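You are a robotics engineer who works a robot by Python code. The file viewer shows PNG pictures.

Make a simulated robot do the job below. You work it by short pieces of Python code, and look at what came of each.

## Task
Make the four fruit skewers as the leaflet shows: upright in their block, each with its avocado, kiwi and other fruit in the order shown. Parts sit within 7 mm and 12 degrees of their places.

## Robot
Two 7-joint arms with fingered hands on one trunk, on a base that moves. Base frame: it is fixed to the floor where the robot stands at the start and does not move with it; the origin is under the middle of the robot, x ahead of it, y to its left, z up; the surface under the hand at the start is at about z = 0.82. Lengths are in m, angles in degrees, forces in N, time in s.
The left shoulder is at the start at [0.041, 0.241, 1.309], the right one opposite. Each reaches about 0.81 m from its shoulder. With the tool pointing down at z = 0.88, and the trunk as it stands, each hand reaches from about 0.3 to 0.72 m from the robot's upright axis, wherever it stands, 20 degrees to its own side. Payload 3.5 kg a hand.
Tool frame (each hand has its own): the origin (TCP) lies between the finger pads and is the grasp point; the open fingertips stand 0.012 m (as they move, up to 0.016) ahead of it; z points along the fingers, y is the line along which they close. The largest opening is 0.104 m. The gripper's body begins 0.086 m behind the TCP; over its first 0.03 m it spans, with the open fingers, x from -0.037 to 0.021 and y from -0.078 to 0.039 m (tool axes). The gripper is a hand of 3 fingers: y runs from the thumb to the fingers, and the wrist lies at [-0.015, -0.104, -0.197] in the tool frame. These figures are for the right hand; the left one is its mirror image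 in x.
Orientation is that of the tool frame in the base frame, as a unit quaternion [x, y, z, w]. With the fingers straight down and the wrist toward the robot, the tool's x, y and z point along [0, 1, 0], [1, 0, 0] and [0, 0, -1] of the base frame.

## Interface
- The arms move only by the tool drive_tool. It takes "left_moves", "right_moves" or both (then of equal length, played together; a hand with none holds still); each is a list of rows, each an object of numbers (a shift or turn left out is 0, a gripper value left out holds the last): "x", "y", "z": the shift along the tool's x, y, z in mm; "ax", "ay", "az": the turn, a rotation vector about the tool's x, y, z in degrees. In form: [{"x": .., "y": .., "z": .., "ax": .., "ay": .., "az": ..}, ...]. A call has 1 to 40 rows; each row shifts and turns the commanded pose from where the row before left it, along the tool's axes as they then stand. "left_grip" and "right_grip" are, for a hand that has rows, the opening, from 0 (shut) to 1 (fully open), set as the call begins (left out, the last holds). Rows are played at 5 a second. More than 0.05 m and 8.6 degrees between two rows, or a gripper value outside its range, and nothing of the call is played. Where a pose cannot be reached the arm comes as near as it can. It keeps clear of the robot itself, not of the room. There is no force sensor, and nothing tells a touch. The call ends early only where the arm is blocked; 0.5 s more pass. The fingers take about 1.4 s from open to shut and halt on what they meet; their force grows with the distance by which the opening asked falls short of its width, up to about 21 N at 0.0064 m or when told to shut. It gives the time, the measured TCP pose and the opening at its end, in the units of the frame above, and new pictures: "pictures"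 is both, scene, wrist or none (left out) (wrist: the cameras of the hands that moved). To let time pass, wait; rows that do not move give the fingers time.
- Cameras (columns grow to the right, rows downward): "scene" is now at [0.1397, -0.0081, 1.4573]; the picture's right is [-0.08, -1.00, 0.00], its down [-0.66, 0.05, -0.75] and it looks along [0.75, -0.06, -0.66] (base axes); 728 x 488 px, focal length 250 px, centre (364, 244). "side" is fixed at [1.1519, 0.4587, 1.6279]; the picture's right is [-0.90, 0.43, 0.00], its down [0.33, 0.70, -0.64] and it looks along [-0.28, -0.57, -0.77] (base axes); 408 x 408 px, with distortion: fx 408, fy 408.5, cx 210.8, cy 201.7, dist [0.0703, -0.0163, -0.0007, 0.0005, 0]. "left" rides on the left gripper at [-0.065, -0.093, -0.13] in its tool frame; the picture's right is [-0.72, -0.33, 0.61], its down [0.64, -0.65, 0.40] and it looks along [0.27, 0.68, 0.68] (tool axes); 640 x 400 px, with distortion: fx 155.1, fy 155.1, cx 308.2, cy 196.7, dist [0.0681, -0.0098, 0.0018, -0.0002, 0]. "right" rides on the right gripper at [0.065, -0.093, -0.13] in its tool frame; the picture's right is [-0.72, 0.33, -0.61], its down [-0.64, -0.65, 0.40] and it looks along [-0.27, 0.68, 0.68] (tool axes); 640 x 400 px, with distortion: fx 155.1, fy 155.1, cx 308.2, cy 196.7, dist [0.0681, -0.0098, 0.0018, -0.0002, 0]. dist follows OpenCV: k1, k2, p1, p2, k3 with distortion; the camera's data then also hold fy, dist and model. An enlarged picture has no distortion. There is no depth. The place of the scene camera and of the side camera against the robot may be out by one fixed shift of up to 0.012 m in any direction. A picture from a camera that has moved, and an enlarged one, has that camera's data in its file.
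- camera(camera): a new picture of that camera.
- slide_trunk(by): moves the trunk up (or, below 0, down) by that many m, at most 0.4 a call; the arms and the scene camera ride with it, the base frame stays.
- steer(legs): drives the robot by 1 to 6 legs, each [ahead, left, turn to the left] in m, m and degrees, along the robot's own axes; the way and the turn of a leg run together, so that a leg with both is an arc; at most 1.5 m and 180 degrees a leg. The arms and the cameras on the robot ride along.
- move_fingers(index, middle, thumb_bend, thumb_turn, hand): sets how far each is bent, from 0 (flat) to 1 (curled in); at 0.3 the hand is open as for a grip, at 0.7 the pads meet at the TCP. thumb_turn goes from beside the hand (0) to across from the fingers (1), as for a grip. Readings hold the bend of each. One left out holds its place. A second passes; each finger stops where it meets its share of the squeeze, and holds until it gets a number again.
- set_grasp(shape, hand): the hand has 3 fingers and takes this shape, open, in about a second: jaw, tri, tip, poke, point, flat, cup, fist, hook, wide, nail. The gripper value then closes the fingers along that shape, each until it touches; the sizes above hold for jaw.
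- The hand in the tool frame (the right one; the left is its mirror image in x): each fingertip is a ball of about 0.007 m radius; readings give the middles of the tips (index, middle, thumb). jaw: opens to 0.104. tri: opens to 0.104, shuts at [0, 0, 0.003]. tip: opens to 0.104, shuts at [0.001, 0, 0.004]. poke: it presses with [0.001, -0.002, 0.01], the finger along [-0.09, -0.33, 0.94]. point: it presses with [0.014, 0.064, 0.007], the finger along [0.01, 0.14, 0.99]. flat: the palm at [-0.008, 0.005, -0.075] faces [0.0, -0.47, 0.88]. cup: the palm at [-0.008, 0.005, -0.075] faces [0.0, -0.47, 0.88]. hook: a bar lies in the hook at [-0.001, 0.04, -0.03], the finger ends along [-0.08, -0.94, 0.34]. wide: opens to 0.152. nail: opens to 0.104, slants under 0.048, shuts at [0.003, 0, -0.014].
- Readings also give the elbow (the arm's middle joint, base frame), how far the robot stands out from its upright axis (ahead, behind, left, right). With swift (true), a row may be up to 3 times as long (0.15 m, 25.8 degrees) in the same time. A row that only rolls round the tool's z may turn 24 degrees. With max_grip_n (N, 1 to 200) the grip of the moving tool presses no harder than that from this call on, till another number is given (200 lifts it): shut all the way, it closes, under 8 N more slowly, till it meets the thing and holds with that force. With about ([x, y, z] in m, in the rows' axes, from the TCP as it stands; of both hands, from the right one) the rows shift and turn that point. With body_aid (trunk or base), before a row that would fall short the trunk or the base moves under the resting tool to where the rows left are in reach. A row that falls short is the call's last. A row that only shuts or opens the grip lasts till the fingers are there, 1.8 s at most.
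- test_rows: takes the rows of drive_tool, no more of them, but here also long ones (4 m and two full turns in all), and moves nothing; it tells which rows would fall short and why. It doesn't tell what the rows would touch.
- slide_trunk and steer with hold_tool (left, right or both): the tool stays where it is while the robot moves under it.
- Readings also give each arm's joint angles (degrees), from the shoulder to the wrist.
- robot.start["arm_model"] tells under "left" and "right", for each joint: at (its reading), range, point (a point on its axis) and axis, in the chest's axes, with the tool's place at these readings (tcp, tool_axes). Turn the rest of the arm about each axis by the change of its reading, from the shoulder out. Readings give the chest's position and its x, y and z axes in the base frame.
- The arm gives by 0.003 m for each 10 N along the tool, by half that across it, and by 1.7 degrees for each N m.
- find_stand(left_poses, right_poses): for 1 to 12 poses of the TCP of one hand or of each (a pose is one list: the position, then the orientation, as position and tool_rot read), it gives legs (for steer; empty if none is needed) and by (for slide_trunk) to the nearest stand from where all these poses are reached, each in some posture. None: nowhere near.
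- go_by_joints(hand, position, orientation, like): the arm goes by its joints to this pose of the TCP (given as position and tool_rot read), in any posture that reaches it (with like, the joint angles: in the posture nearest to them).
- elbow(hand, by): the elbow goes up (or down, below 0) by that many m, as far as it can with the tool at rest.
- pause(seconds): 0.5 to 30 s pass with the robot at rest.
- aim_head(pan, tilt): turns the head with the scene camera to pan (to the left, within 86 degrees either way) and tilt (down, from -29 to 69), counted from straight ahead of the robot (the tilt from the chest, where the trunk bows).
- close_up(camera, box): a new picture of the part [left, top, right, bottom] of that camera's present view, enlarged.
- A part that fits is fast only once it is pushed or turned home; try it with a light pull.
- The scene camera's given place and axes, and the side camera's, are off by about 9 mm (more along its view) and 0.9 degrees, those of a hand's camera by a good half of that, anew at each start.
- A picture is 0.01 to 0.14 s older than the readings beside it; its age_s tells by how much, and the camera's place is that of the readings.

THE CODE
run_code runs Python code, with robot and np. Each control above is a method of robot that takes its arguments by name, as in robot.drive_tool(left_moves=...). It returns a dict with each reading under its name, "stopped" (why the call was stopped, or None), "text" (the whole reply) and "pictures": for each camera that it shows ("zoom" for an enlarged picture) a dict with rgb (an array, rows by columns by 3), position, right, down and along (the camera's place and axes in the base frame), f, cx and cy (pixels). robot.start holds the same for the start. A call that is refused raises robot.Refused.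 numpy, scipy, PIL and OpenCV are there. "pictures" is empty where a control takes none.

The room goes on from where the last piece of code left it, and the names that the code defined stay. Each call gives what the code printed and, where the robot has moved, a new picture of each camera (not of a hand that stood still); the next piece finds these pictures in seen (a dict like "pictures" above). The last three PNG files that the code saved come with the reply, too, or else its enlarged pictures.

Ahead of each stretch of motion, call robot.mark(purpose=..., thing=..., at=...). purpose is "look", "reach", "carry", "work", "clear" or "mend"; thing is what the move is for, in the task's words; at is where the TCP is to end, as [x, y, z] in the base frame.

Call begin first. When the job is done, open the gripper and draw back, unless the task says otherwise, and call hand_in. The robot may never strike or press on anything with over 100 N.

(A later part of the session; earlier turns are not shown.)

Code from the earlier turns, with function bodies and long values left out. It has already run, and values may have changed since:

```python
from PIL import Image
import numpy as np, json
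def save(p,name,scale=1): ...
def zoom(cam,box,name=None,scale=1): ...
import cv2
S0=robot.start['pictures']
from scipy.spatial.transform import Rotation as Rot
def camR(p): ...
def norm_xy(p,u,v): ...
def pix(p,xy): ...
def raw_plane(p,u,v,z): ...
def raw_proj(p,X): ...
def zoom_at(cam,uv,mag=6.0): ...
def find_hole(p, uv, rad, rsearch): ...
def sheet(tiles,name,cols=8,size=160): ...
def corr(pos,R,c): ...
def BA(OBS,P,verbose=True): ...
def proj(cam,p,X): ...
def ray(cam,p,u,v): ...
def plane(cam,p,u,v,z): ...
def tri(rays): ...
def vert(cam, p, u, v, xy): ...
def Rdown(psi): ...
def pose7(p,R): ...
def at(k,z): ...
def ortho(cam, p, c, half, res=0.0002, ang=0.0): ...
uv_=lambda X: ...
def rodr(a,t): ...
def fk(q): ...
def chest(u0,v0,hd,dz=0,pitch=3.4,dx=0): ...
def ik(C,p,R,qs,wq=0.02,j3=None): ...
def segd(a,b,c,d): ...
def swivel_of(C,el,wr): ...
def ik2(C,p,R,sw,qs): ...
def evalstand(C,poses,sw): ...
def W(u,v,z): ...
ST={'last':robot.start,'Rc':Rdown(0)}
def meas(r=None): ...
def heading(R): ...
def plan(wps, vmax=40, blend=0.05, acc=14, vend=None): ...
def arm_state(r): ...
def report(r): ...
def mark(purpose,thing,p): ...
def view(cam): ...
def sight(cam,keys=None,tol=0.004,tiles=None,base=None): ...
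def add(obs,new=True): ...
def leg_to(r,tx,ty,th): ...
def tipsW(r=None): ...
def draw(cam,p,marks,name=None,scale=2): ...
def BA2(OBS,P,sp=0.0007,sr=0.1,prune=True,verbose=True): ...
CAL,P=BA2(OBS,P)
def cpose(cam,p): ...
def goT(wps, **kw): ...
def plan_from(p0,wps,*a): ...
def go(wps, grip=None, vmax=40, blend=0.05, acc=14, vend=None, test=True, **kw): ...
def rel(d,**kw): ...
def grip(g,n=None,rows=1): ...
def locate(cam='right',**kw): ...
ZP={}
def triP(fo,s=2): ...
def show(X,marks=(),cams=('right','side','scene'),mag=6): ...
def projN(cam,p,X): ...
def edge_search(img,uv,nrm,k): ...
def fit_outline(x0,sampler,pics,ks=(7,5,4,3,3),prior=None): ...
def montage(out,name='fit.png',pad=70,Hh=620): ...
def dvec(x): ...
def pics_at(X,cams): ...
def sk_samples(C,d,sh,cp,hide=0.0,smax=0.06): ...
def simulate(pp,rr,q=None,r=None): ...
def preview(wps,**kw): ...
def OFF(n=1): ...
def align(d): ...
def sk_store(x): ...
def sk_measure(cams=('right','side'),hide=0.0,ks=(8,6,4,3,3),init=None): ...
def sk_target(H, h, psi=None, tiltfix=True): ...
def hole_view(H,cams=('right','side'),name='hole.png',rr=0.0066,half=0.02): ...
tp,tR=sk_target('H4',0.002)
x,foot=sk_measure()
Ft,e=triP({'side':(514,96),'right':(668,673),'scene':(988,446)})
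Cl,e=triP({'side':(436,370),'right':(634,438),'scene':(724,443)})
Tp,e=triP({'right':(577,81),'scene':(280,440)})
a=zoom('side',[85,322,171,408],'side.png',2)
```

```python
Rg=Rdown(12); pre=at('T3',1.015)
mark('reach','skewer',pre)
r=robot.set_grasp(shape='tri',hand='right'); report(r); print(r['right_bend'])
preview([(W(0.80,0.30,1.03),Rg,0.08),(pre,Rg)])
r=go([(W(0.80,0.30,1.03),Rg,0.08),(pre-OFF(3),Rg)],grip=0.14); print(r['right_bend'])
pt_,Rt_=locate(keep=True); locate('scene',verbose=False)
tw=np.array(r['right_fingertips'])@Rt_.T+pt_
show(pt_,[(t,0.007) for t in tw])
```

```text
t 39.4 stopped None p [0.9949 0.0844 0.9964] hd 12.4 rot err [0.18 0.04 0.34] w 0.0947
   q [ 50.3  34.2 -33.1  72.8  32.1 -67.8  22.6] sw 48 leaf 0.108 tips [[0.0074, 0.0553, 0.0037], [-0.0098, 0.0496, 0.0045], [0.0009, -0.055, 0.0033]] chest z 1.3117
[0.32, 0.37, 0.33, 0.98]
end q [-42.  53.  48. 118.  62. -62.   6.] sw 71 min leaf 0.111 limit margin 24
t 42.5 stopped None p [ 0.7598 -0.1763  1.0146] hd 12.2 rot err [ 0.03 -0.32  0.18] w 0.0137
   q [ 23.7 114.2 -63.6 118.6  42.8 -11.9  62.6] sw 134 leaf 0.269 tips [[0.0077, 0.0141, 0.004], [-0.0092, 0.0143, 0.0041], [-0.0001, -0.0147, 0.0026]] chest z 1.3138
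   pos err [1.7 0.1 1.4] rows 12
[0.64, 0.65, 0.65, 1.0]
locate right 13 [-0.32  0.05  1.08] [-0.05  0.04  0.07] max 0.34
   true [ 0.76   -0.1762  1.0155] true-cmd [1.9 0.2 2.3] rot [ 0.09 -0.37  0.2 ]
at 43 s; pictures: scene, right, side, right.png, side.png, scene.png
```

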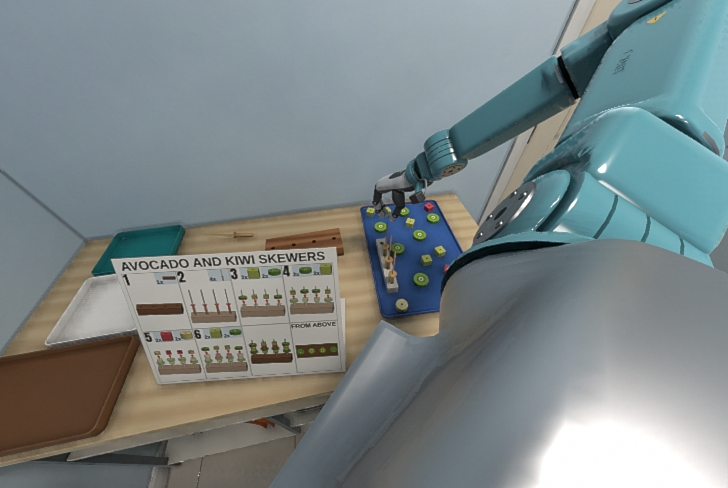

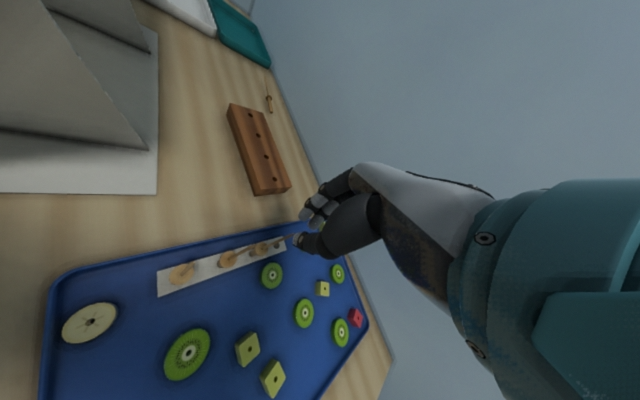

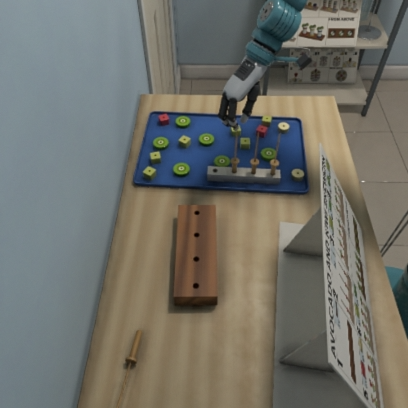

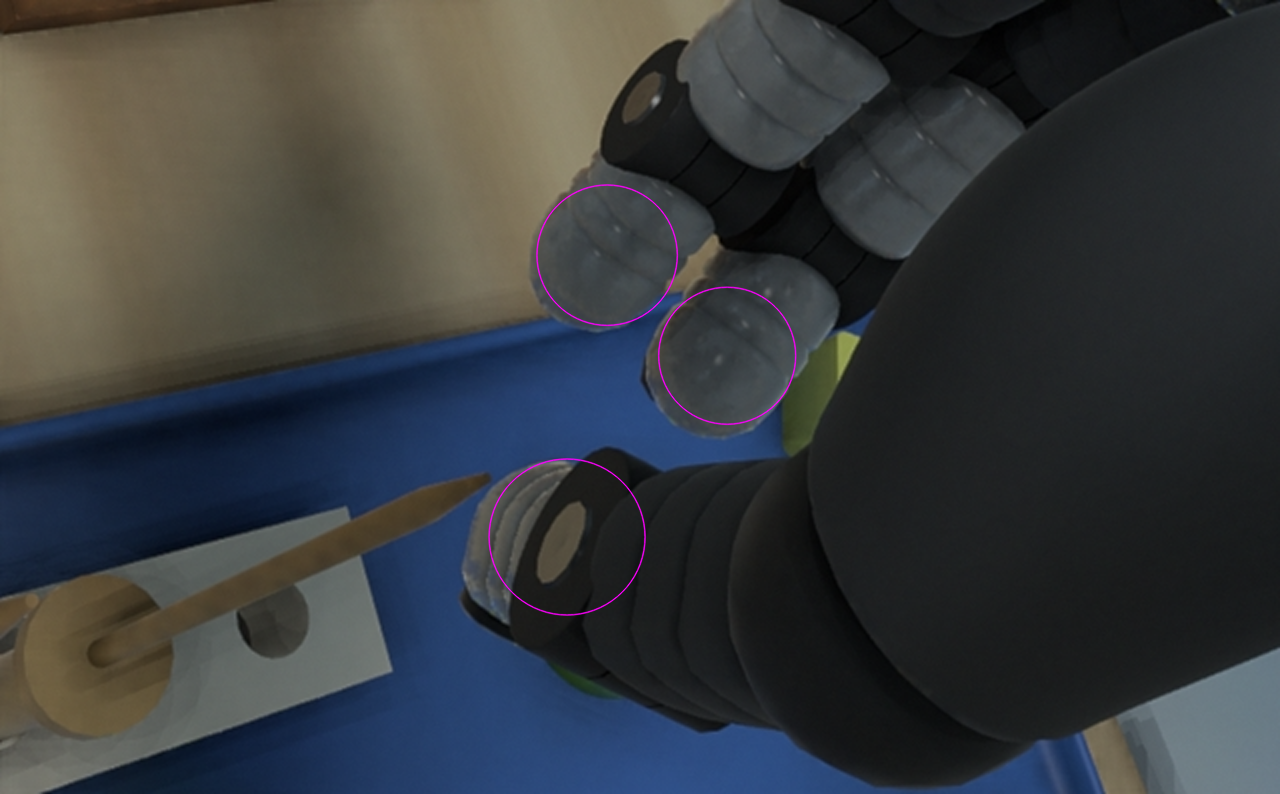

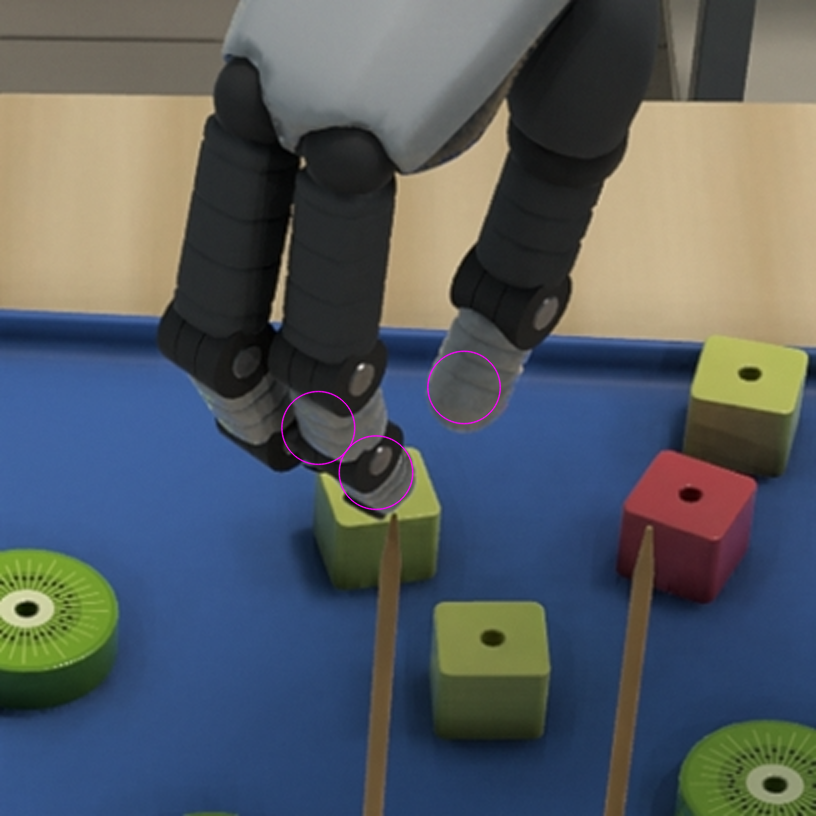

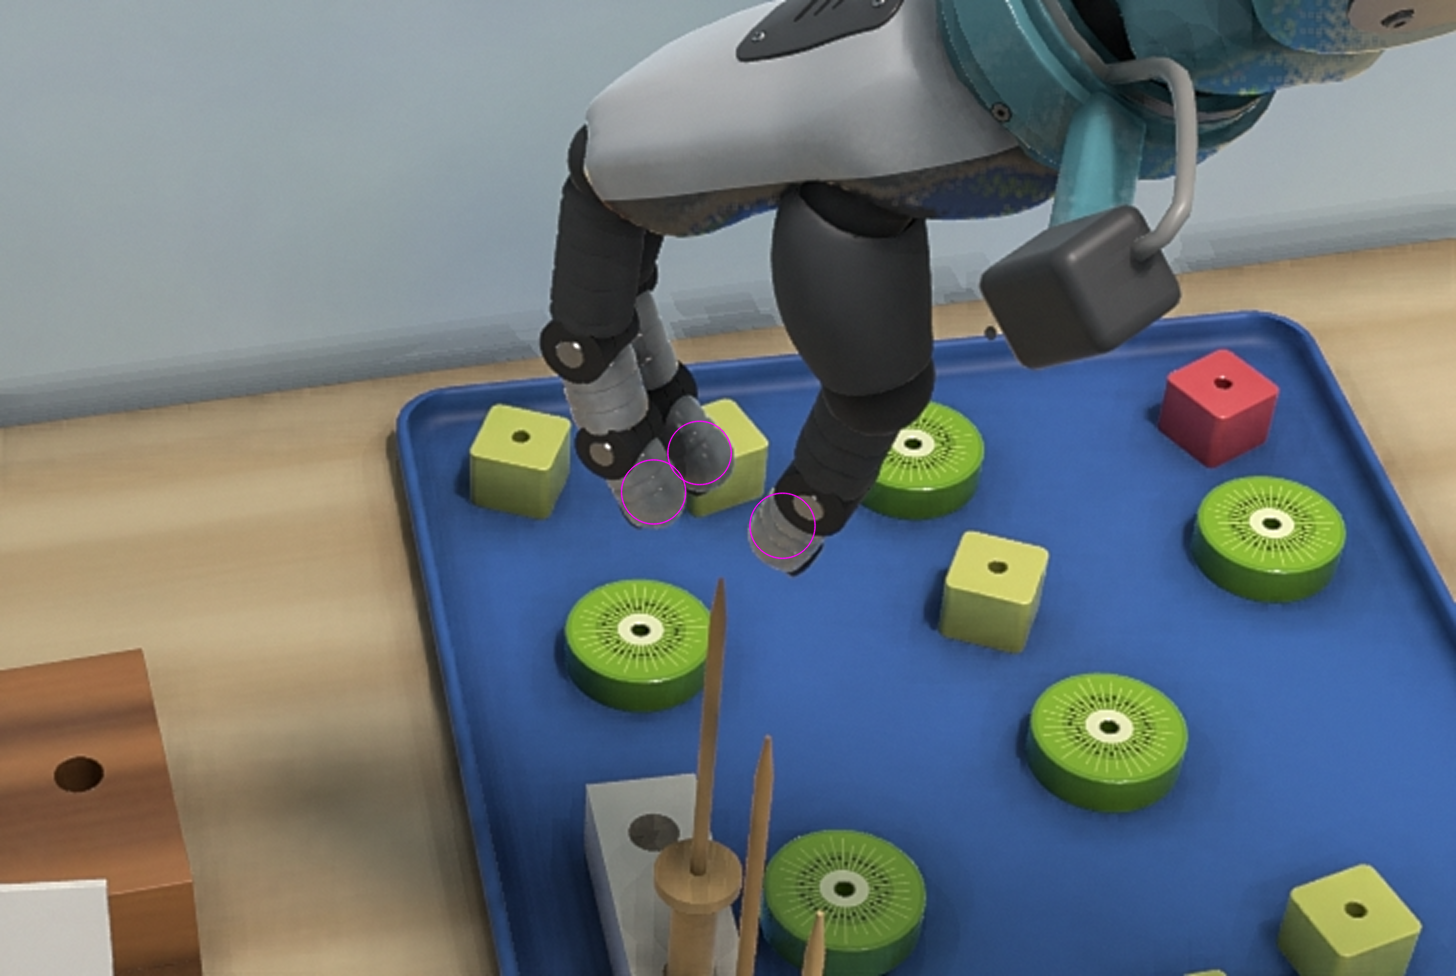

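```python
g=at('T3',P['T3'][2]-0.036)-Rg@np.array([-0.0007,0.002,0])
mark('reach','skewer',g)
o_=OFF()
r=go([(np.r_[g[:2],1.0]-o_,Rg,0.01),(g-o_,Rg)],vmax=20,acc=8)
pt_,Rt_=locate(); s_=Rt_.T@(P['T3']-pt_); print('skewer in tool',s_*1000)
if abs(s_[0]+0.0007)<0.002 and abs(s_[1]-0.002)<0.002:
    r=grip(0,n=4)
pt_,Rt_=locate(); locate('scene',verbose=False)
show(pt_-[0,0,0.015],[(P['T3'],0.001)])
```

```text
t 44.2 stopped None p [ 0.7589 -0.1767  0.9494] hd 12.2 rot err [-0.06 -0.25  0.18] w 0.0137
   q [ 36.3 103.2 -79.3 112.5  27.  -14.5  70.4] sw 130 leaf 0.246 tips [[0.0077, 0.0141, 0.004], [-0.0092, 0.0143, 0.0041], [-0.0001, -0.0147, 0.0026]] chest z 1.3138
   pos err [ 2.4  0.4 -0.2] rows 6
locate right 11 [ 0.65 -0.65  0.4 ] [-0.04  0.02  0.07] max 0.47
   true [ 0.7597 -0.1768  0.9503] true-cmd [3.2 0.3 0.7] rot [-0.04 -0.22  0.19]
skewer in tool [ -0.5767   0.8449 -37.5907]
t 45.3 stopped None p [ 0.7587 -0.1767  0.9493] hd 12.2 rot err [-0.06 -0.25  0.18] w 0.0
   q [ 36.3 103.2 -79.3 112.5  27.  -14.5  70.4] sw 130 leaf 0.246 tips [[0.0077, 0.0031, 0.0042], [-0.0096, 0.0029, 0.0035], [0.0011, -0.0017, 0.002]] chest z 1.3138
locate right 11 [ 0.57 -0.65  0.28] [-0.04  0.02  0.07] max 0.34
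   true [ 0.7594 -0.1768  0.9502] true-cmd [2.9 0.3 0.5] rot [-0.04 -0.2   0.19]
at 45 s; pictures: scene, right, side, right.png, side.png, scene.png
```

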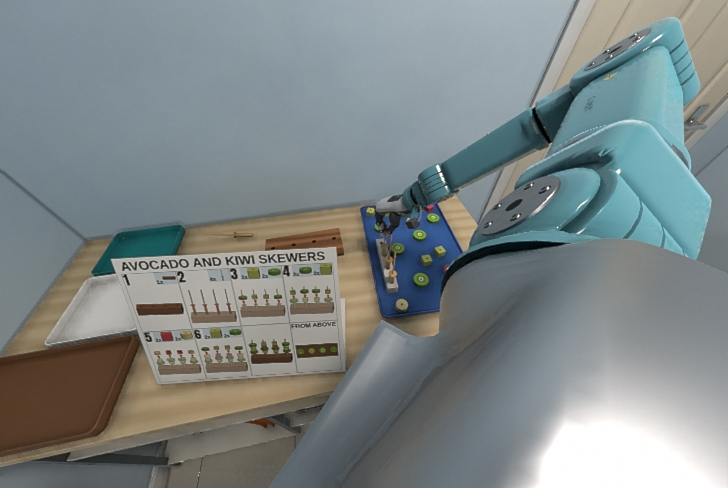

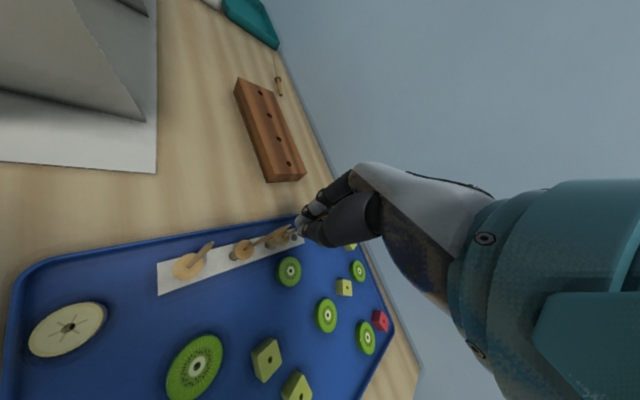

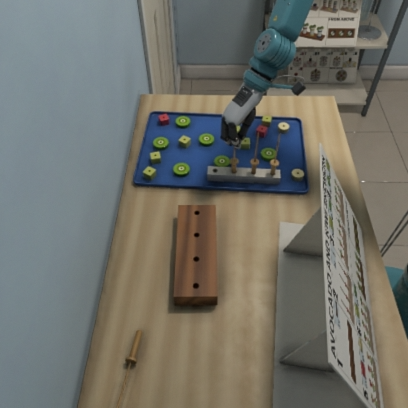

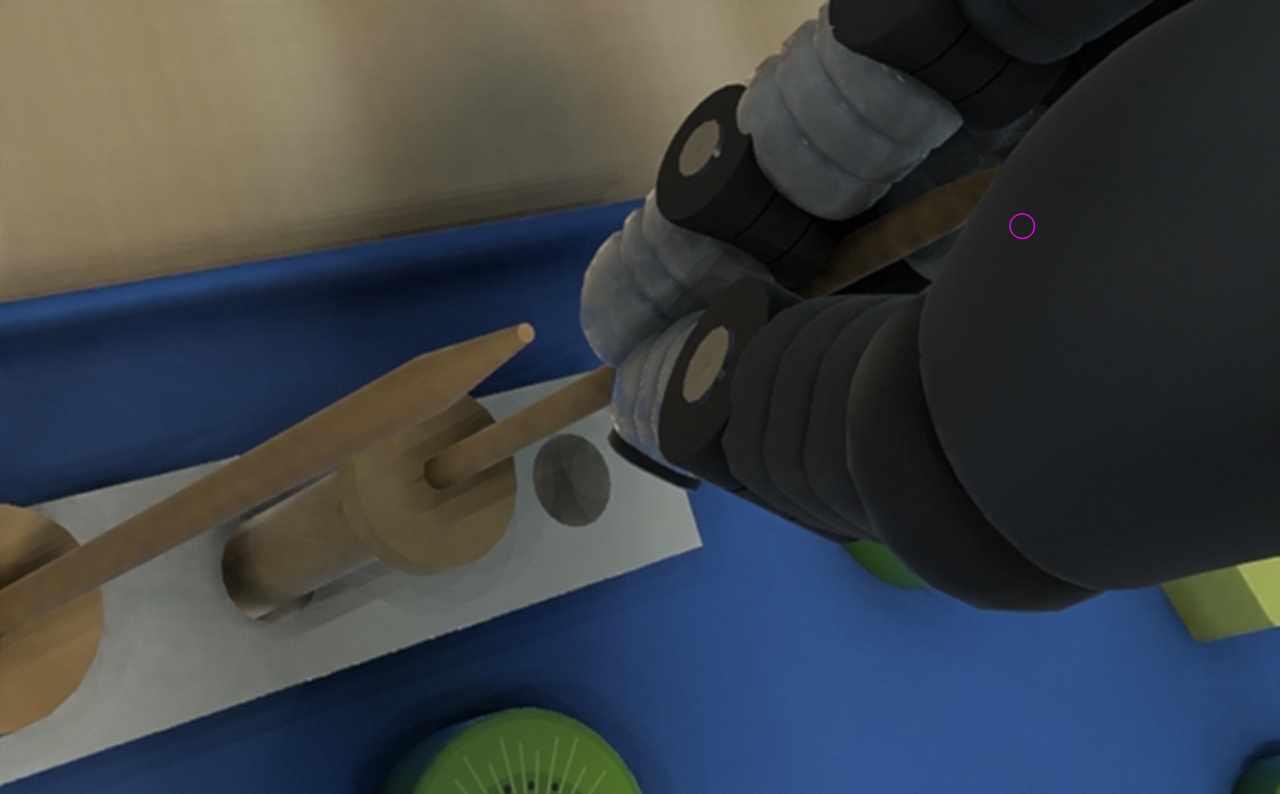

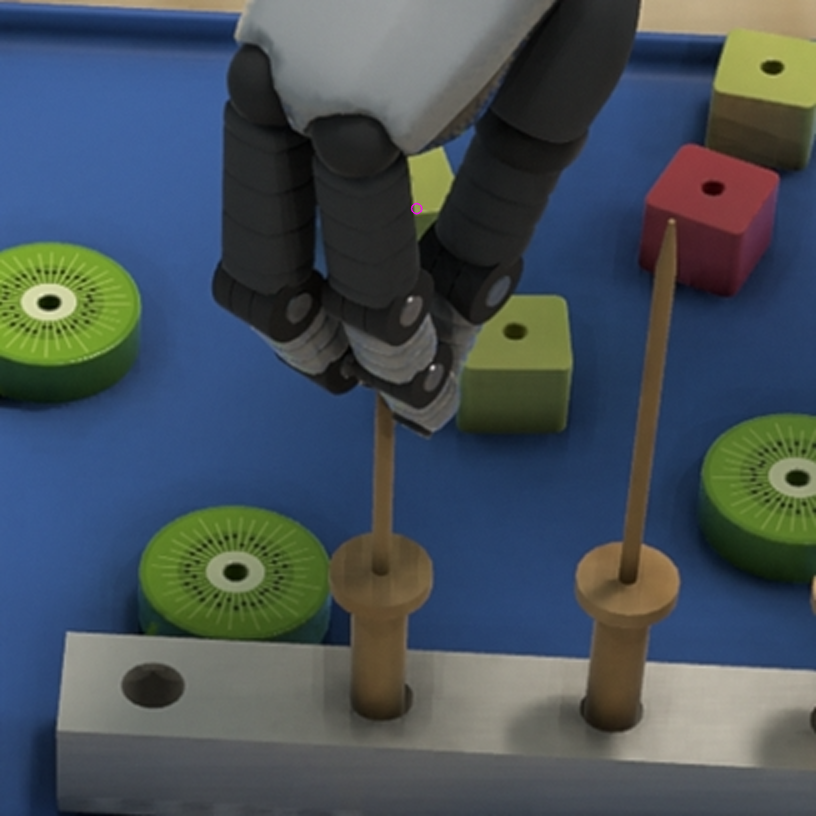

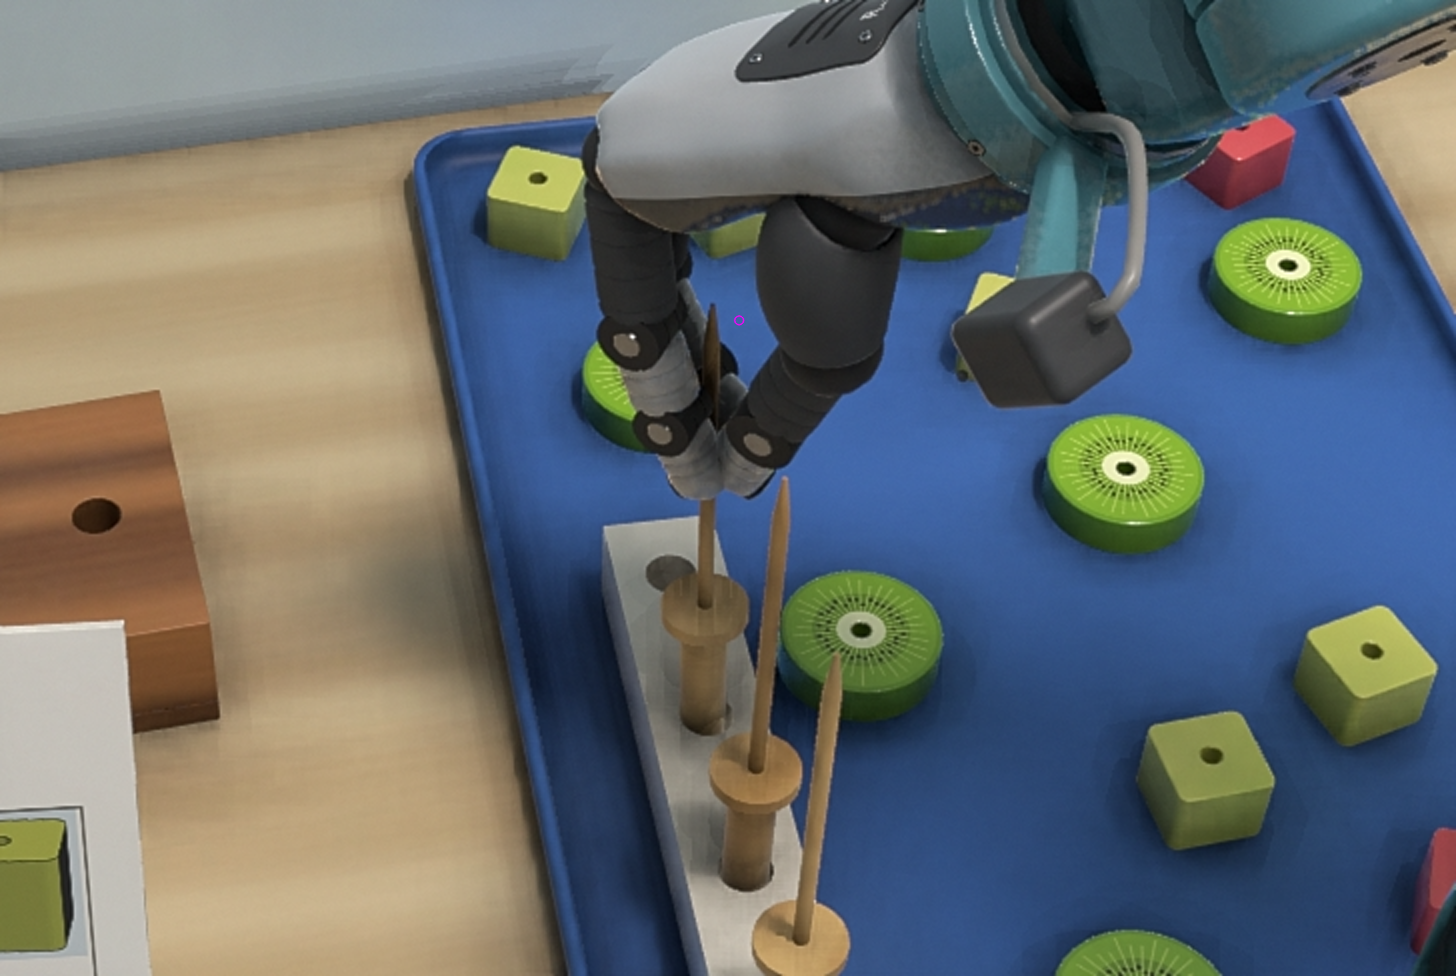

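```python
ST['skC']=np.array([-0.0007,0.005,0.060]); ST['skd']=np.array([0,0.04,-1.]); 
x,foot=sk_measure(cams=('right','side','scene'),hide=0.024,ks=(10,8,6,4,3))
tp=ST['pc']+Rg@np.array([0,-0.004,-0.012]); mark('carry','skewer',tp)
r=go([(tp,Rg)],vmax=6,acc=4)
pt_,Rt_=locate(); locate('scene',verbose=False)
x,foot=sk_measure(cams=('right','side','scene'),hide=0.012,ks=(10,8,6,4,3))
show(pt_-[0,0,0.04],cams=('side','scene'))
```

```text
collar [ 0.7635 -0.1763  0.8909] tilt deg [2.43 0.68] foot [ 0.761  -0.177   0.8311] [('right', 52, 86), ('side', 78, 86), ('scene', 57, 86)] in tool [-0.3  3.9 59.3]
t 46.5 stopped None p [ 0.7533 -0.1787  0.9603] hd 12.2 rot err [-0.06 -0.25  0.18] w 0.0
   q [ 35.3 105.8 -78.  114.5  28.7 -14.1  69.6] sw 131 leaf 0.252 tips [[0.0077, 0.0031, 0.0042], [-0.0096, 0.0029, 0.0035], [0.0008, -0.0013, 0.0023]] chest z 1.3138
   pos err [ 0.7 -0.7 -1.3] rows 4
locate right 12 [0.25 0.61 1.06] [ 0.01 -0.    0.05] max 0.26
   true [ 0.7542 -0.1784  0.9628] true-cmd [ 1.7 -0.5  1.1] rot [-0.05 -0.19  0.22]
collar [ 0.7611 -0.1766  0.9036] tilt deg [ 0.16 -0.36] foot [ 0.7609 -0.1762  0.8437] [('right', 54, 86), ('side', 81, 86), ('scene', 67, 86)] in tool [ 0.4  6.9 59.2]
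at 47 s; pictures: scene, right, side, fit.png, side.png, scene.png
```

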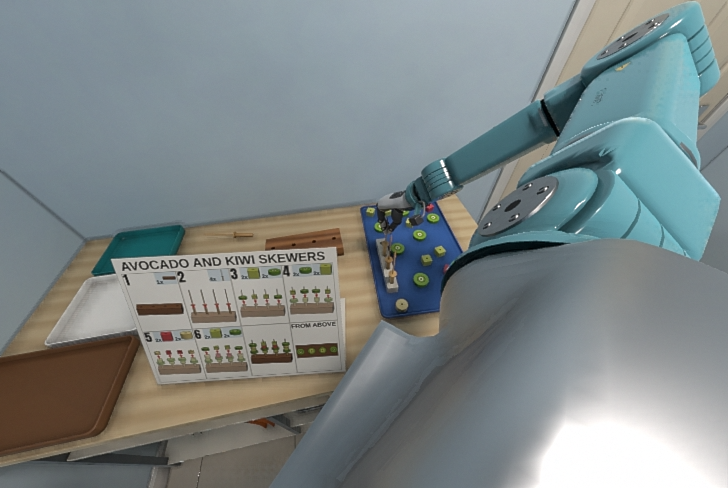

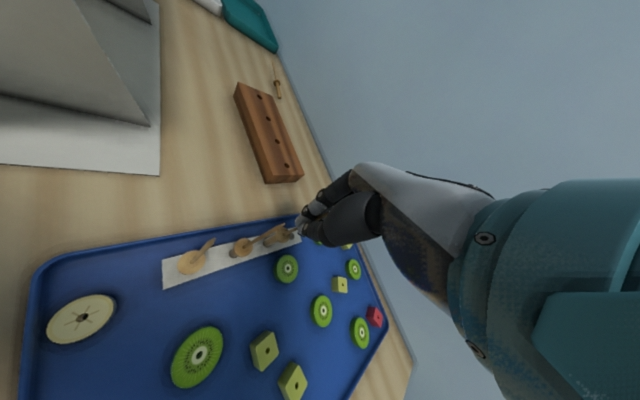

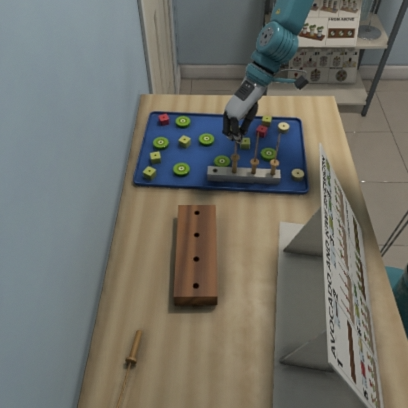

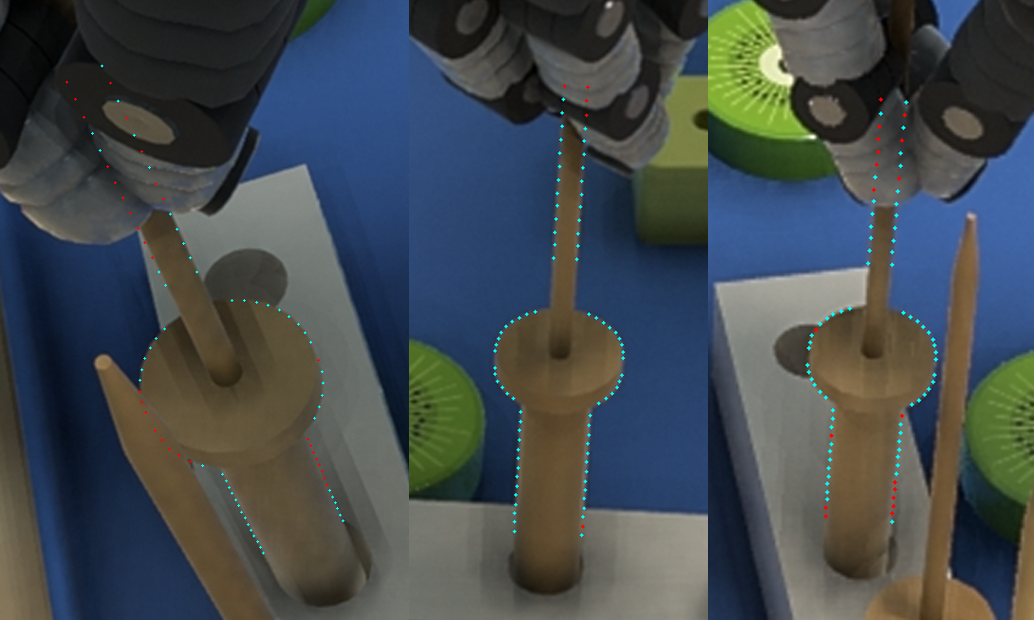

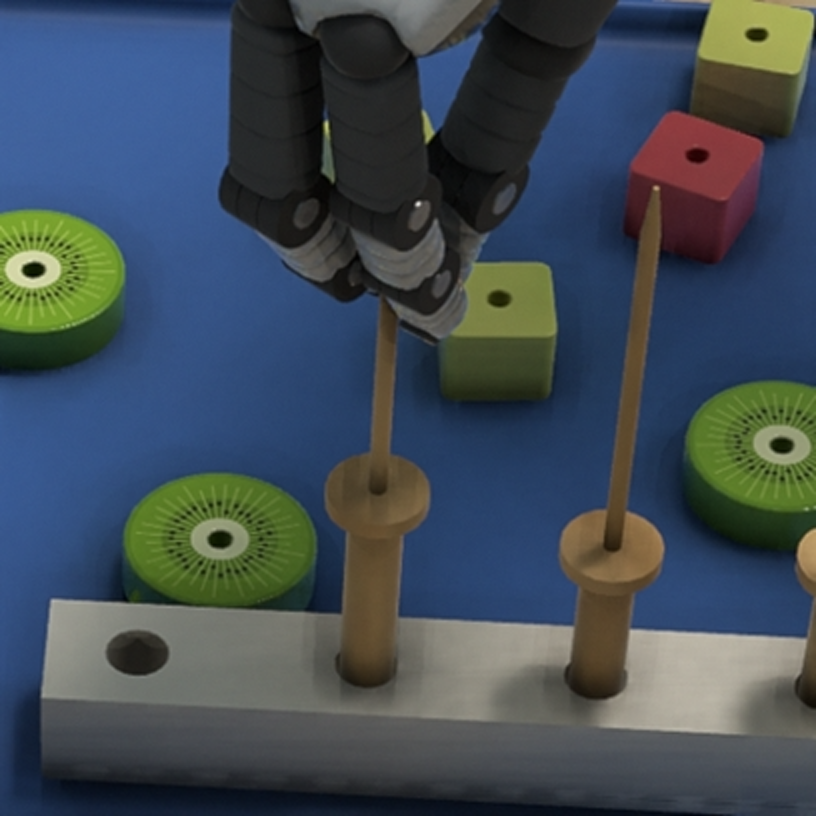

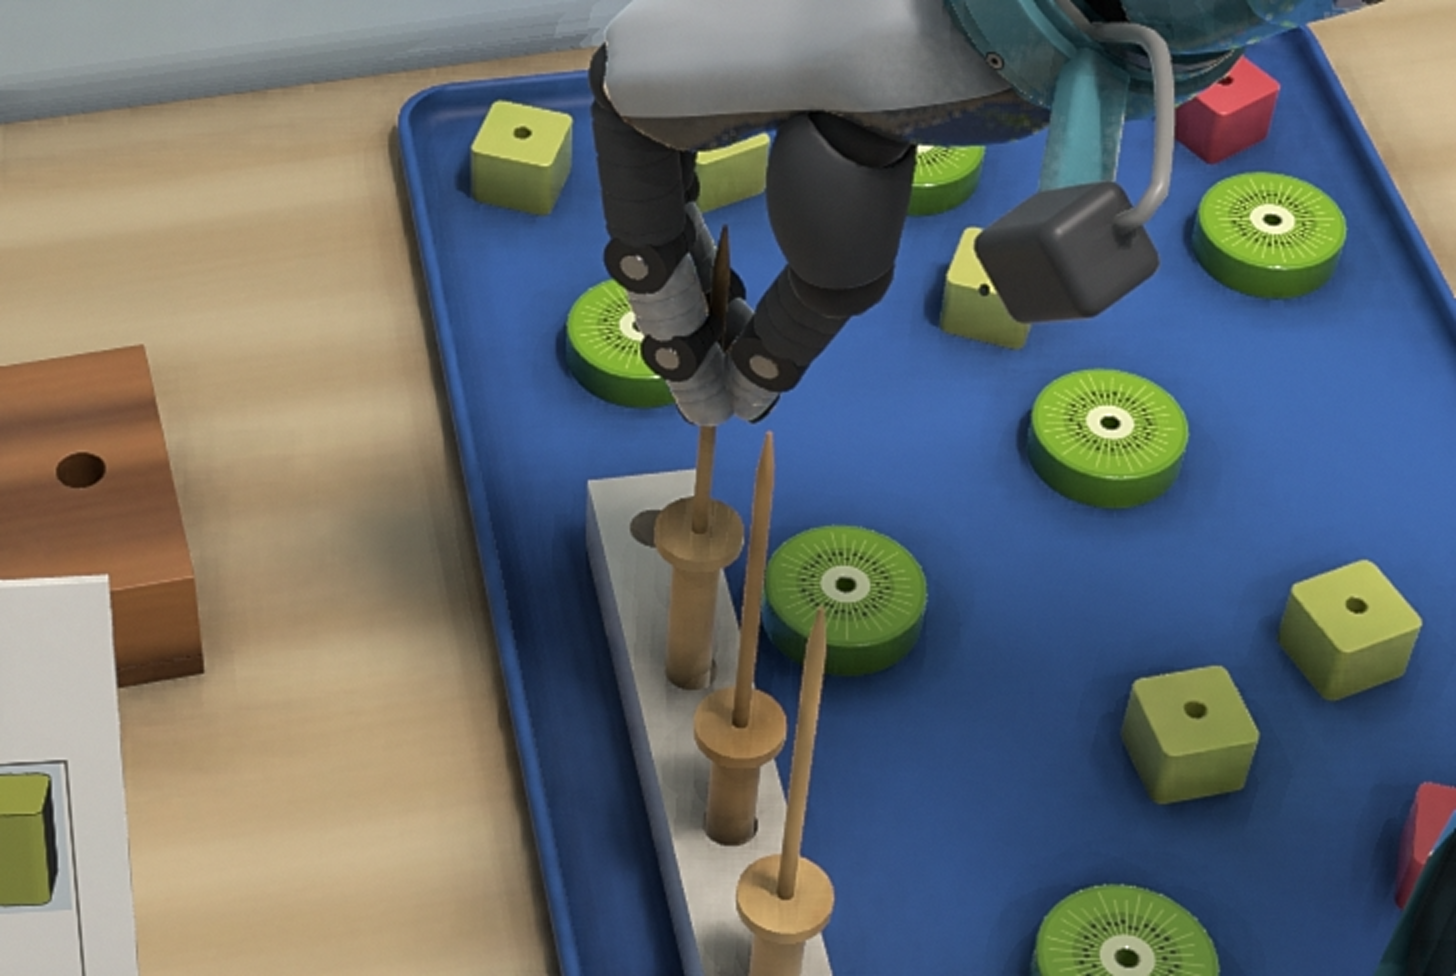

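```python
print(P['T3'],(foot-P['T3'])[:2]*1000)
e=(P['T3']-foot); tp=ST['pc']+np.array([e[0]*1.1,e[1]*1.1,0.003]); mark('carry','skewer',tp)
r=go([(tp,Rg)],vmax=3,acc=2)
pt_,Rt_=locate(); locate('scene',verbose=False)
x,foot=sk_measure(cams=('right','side','scene'),hide=0.008,ks=(6,4,3)); print((foot-P['T3'])[:2]*1000)
```

```text
[ 0.7605 -0.1772  0.9879] [0.426  0.9693]
t 47.4 stopped None p [ 0.7526 -0.1798  0.9634] hd 12.2 rot err [-0.06 -0.25  0.18] w 0.0
   q [ 34.8 106.4 -77.5 114.7  29.3 -13.7  69.2] sw 131 leaf 0.254 tips [[0.0077, 0.0031, 0.0042], [-0.0096, 0.0029, 0.0035], [0.0008, -0.0013, 0.0023]] chest z 1.3138
   pos err [ 0.5 -0.8 -1.2] rows 3
locate right 13 [-0.19  1.3   0.32] [-0.07 -0.   -0.03] max 0.41
   true [ 0.7536 -0.18    0.9656] true-cmd [ 1.5 -1.   1. ] rot [ 0.   -0.2   0.19]
collar [ 0.7609 -0.1775  0.9065] tilt deg [-0.18 -1.02] foot [ 0.7611 -0.1764  0.8466] [('right', 65, 86), ('side', 78, 86), ('scene', 59, 86)] in tool [ 1.   7.4 59.2]
[0.5812 0.8107]
at 47 s; pictures: scene, side, fit.png
```

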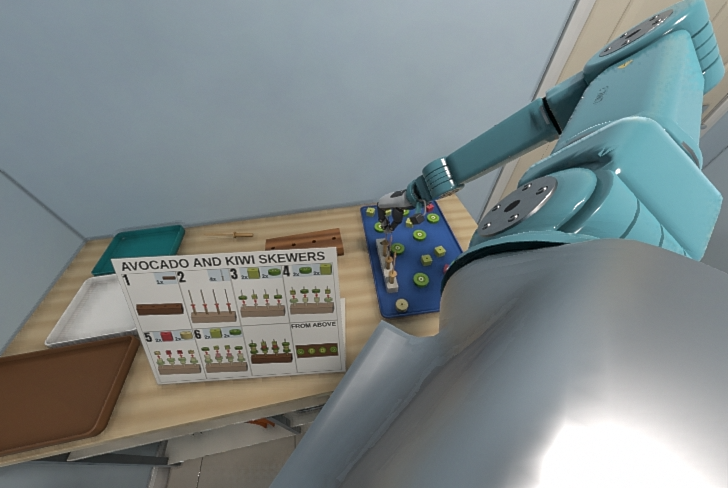

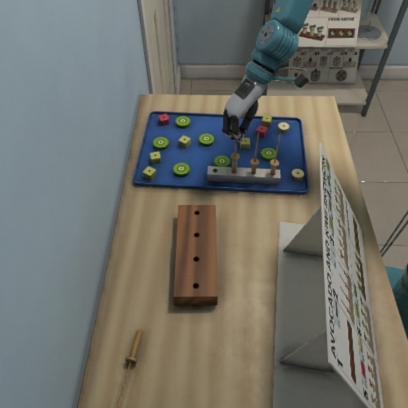

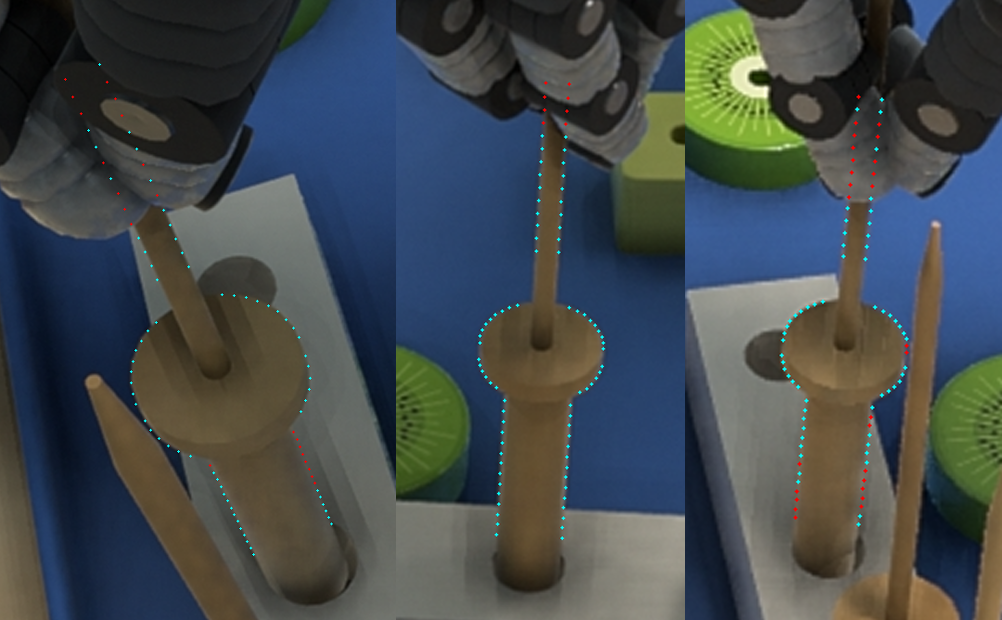

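```python
tp=ST['pc']+np.array([-0.003,-0.004,-0.002]); mark('carry','skewer',tp)
r=go([(tp,Rg)],vmax=3,acc=2)
pt_,Rt_=locate(); locate('scene',verbose=False)
init=(x[:3]+np.array([-0.0015,-0.002,-0.002]),dvec(x)+np.array([-0.025,-0.03,0]))
x,foot=sk_measure(cams=('right','side','scene'),hide=0.008,ks=(10,8,6,4,3),init=init); print((foot-P['T3'])[:2]*1000)
```

```text
t 48.3 stopped None p [ 0.75   -0.1835  0.9637] hd 12.2 rot err [-0.06 -0.25  0.18] w 0.0
   q [ 35.6 106.6 -78.9 114.5  28.2 -13.   69.9] sw 131 leaf 0.257 tips [[0.0077, 0.0031, 0.0042], [-0.0096, 0.0029, 0.0035], [0.0008, -0.0013, 0.0023]] chest z 1.3138
   pos err [ 0.9 -0.5  1.1] rows 3
locate right 13 [-0.49 -0.41  2.05] [-0.02  0.06  0.09] max 0.40
   true [ 0.7507 -0.1836  0.964 ] true-cmd [ 1.5 -0.6  1.4] rot [-0.04 -0.19  0.18]
collar [ 0.7598 -0.1796  0.905 ] tilt deg [-1.86 -2.59] foot [ 0.7617 -0.1769  0.8452] [('right', 65, 86), ('side', 76, 86), ('scene', 57, 86)] in tool [ 2.1  9.6 59. ]
[1.2307 0.3183]
at 48 s; pictures: scene, right, side, fit.png
```

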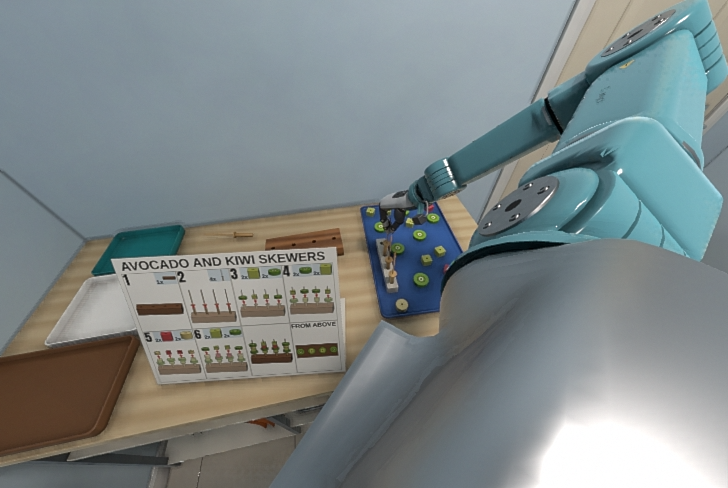

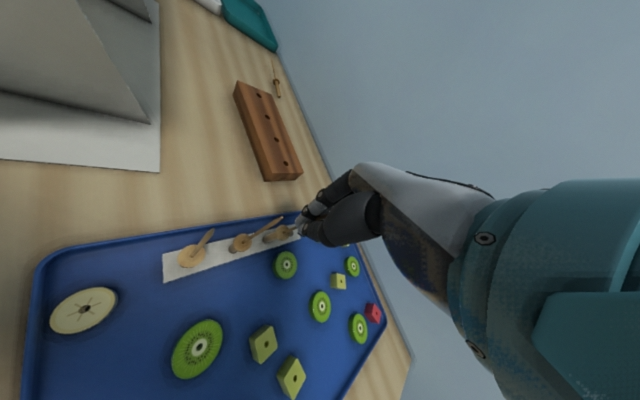

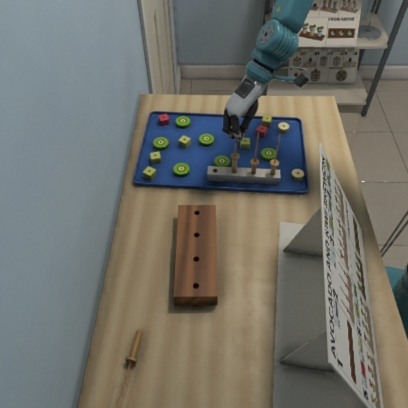

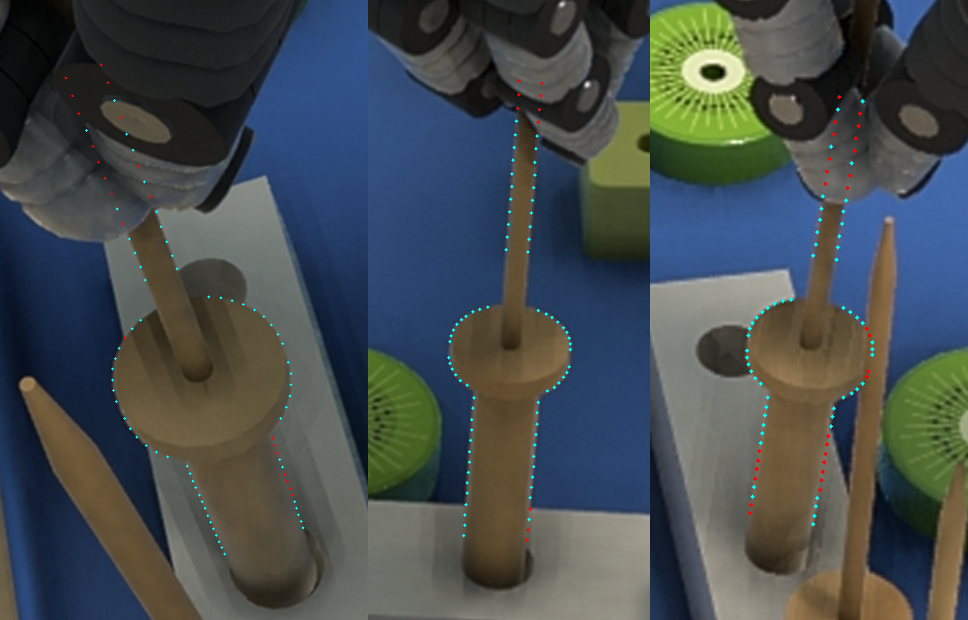

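```python
p,R=ST['true']
pin=ST['skC']+ST['skd']*0.062          # pivot on the shaft, tool frame
Rn=align(R@ST['skd'])@R@Rot.from_euler('x',4,degrees=True).as_matrix()
print('pivot',pin*1000,'rod in world after',Rn@ST['skd'])
tp=np.r_[P['T3'][:2],(p+R@pin)[2]]-Rn@pin-OFF(); tR=Rn@R.T@ST['Rc']
mark('carry','skewer',tp)
r=go([(tp,tR)],vmax=12,acc=5)
pt_,Rt_=locate(); locate('scene',verbose=False)
x,foot=sk_measure(cams=('right','side','scene'),hide=0.008,ks=(10,8,6,4,3),init=(np.r_[P['T3'][:2],x[2]],np.array([0,0,1.]))); print((foot-P['T3'])[:2]*1000,ST['skd'])
```

```text
pivot [-0.3206  7.2092 -2.8898] rod in world after [0.0681 0.0147 0.9976]
t 49.4 stopped None p [ 0.7508 -0.1785  0.9623] hd 11.7 rot err [-0.17 -0.2  -0.03] w 0.0
   q [ 18.7 106.1 -60.3 114.3  47.3 -19.5  55.3] sw 132 leaf 0.241 tips [[0.0086, 0.0041, 0.0032], [-0.0096, 0.0029, 0.0035], [0.0003, -0.0014, 0.002]] chest z 1.3138
   pos err [-0.8 -0.5 -1.1] rows 3
locate right 13 [0.93 0.21 0.89] [-0.01 -0.03  0.01] max 0.58
   true [ 0.7526 -0.1784  0.964 ] true-cmd [ 1.1 -0.5  0.5] rot [-0.09 -0.09  0.04]
collar [ 0.7595 -0.1773  0.9039] tilt deg [0.4  0.25] foot [ 0.759  -0.1775  0.844 ] [('right', 45, 86), ('side', 82, 86), ('scene', 64, 86)] in tool [ 2.1 13.4 58.9]
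[-1.4521 -0.3297] [-0.0368 -0.1017 -0.9941]
at 49 s; pictures: scene, right, side, fit.png
```

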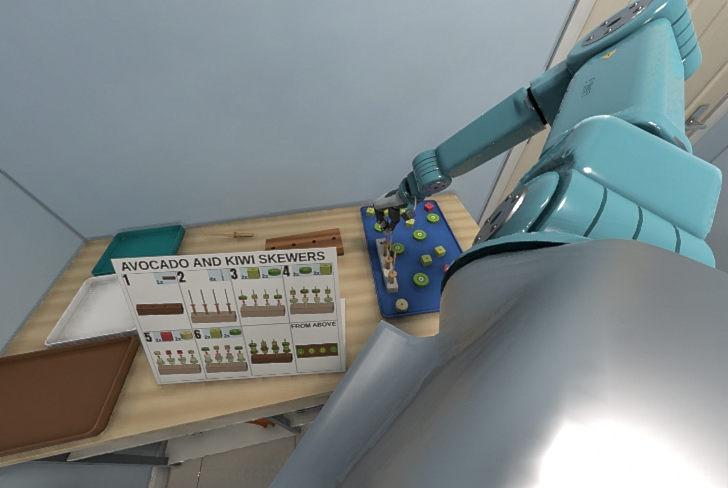

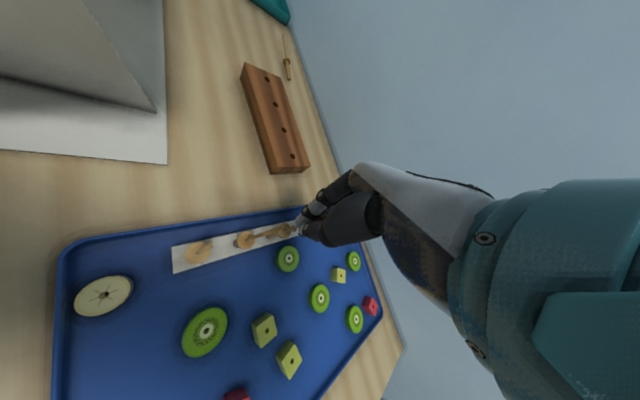

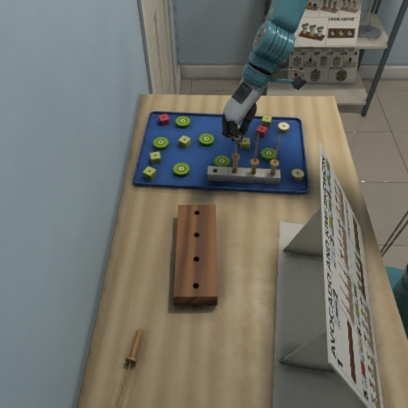

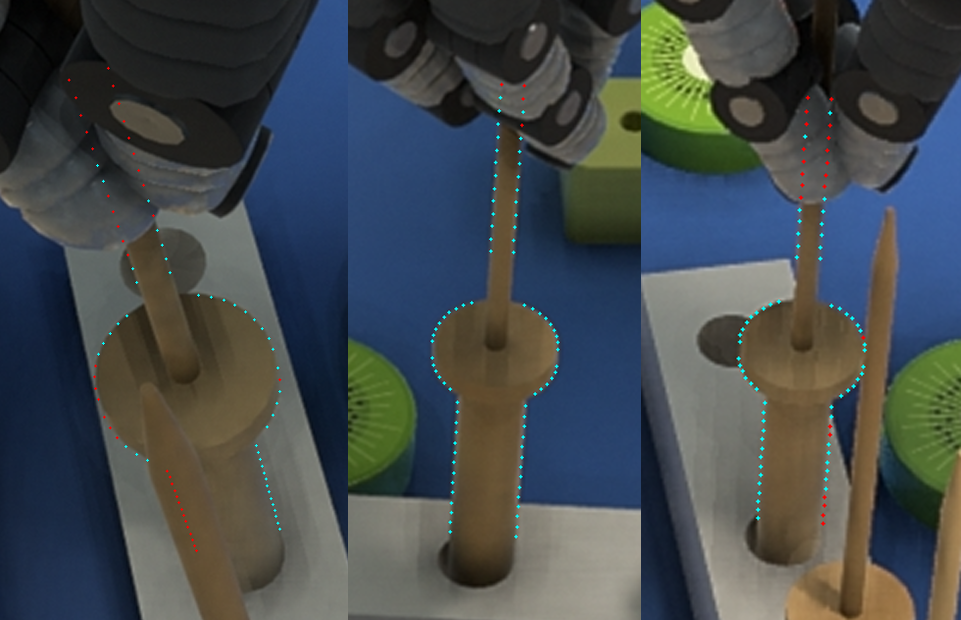

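```python
p,R=ST['true']
pin=ST['skC']+ST['skd']*0.062
dq=Rot.from_euler('x',1.7,degrees=True).as_matrix()@ST['skd']; print(ST['skd'],dq)
if abs(dq[1])>abs(ST['skd'][1]): dq=Rot.from_euler('x',-1.7,degrees=True).as_matrix()@ST['skd']
ST['skd']=dq; ST['skC']=pin-dq*0.062
tp,tR=sk_target('H4',0.008)
up=np.r_[P['T3'][:2],(p+R@pin)[2]]-tR@pin-OFF()
wps=[(up+[0,0,0.008],tR,0.003),(up+[0,0,0.038],tR,0.015),(W(0.805,0.29,up[2]+0.04),tR,0.06),(tp+[0,0,0.014],tR,0.014),(tp,tR)]
mark('carry','skewer',tp)
r=go(wps,vmax=34,acc=7,vend=6)
locate(keep=True); x,foot=sk_measure(ks=(12,9,6,4,3)); print('foot-hole mm',(foot-P['H4'])*1000,ST['skd']); hole_view('H4')
```

```text
[-0.0368 -0.1017 -0.9941] [-0.0368 -0.0722 -0.9967]
t 53.1 stopped None p [0.9815 0.0851 0.9852] hd 11.6 rot err [ 0.07 -0.01 -0.19] w 0.0
   q [ 52.7  34.6 -37.9  70.6  35.5 -70.5  23.9] sw 51 leaf 0.111 tips [[0.0086, 0.0041, 0.0032], [-0.0096, 0.0029, 0.0035], [0.0003, -0.0014, 0.002]] chest z 1.3138
   pos err [-0.6  0.1 -1.8] rows 17
locate right 3 [-0.43 -0.49  0.9 ] [-0.03  0.01 -0.01] max 0.06
   true [0.9817 0.0854 0.9875] true-cmd [-0.3  0.4  0.5] rot [-0.01 -0.12 -0.11]
collar [0.9888 0.0867 0.9274] tilt deg [ 0.44 -0.05] foot [0.9884 0.0867 0.8675] [('right', 77, 96), ('side', 81, 96)] in tool [ 1.9 11.5 59.4]
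foot-hole mm [-1.9288  0.7637  7.7428] [-0.0379 -0.0641 -0.9972]
at 53 s; pictures: scene, right, side, fit.png, hole.png
```

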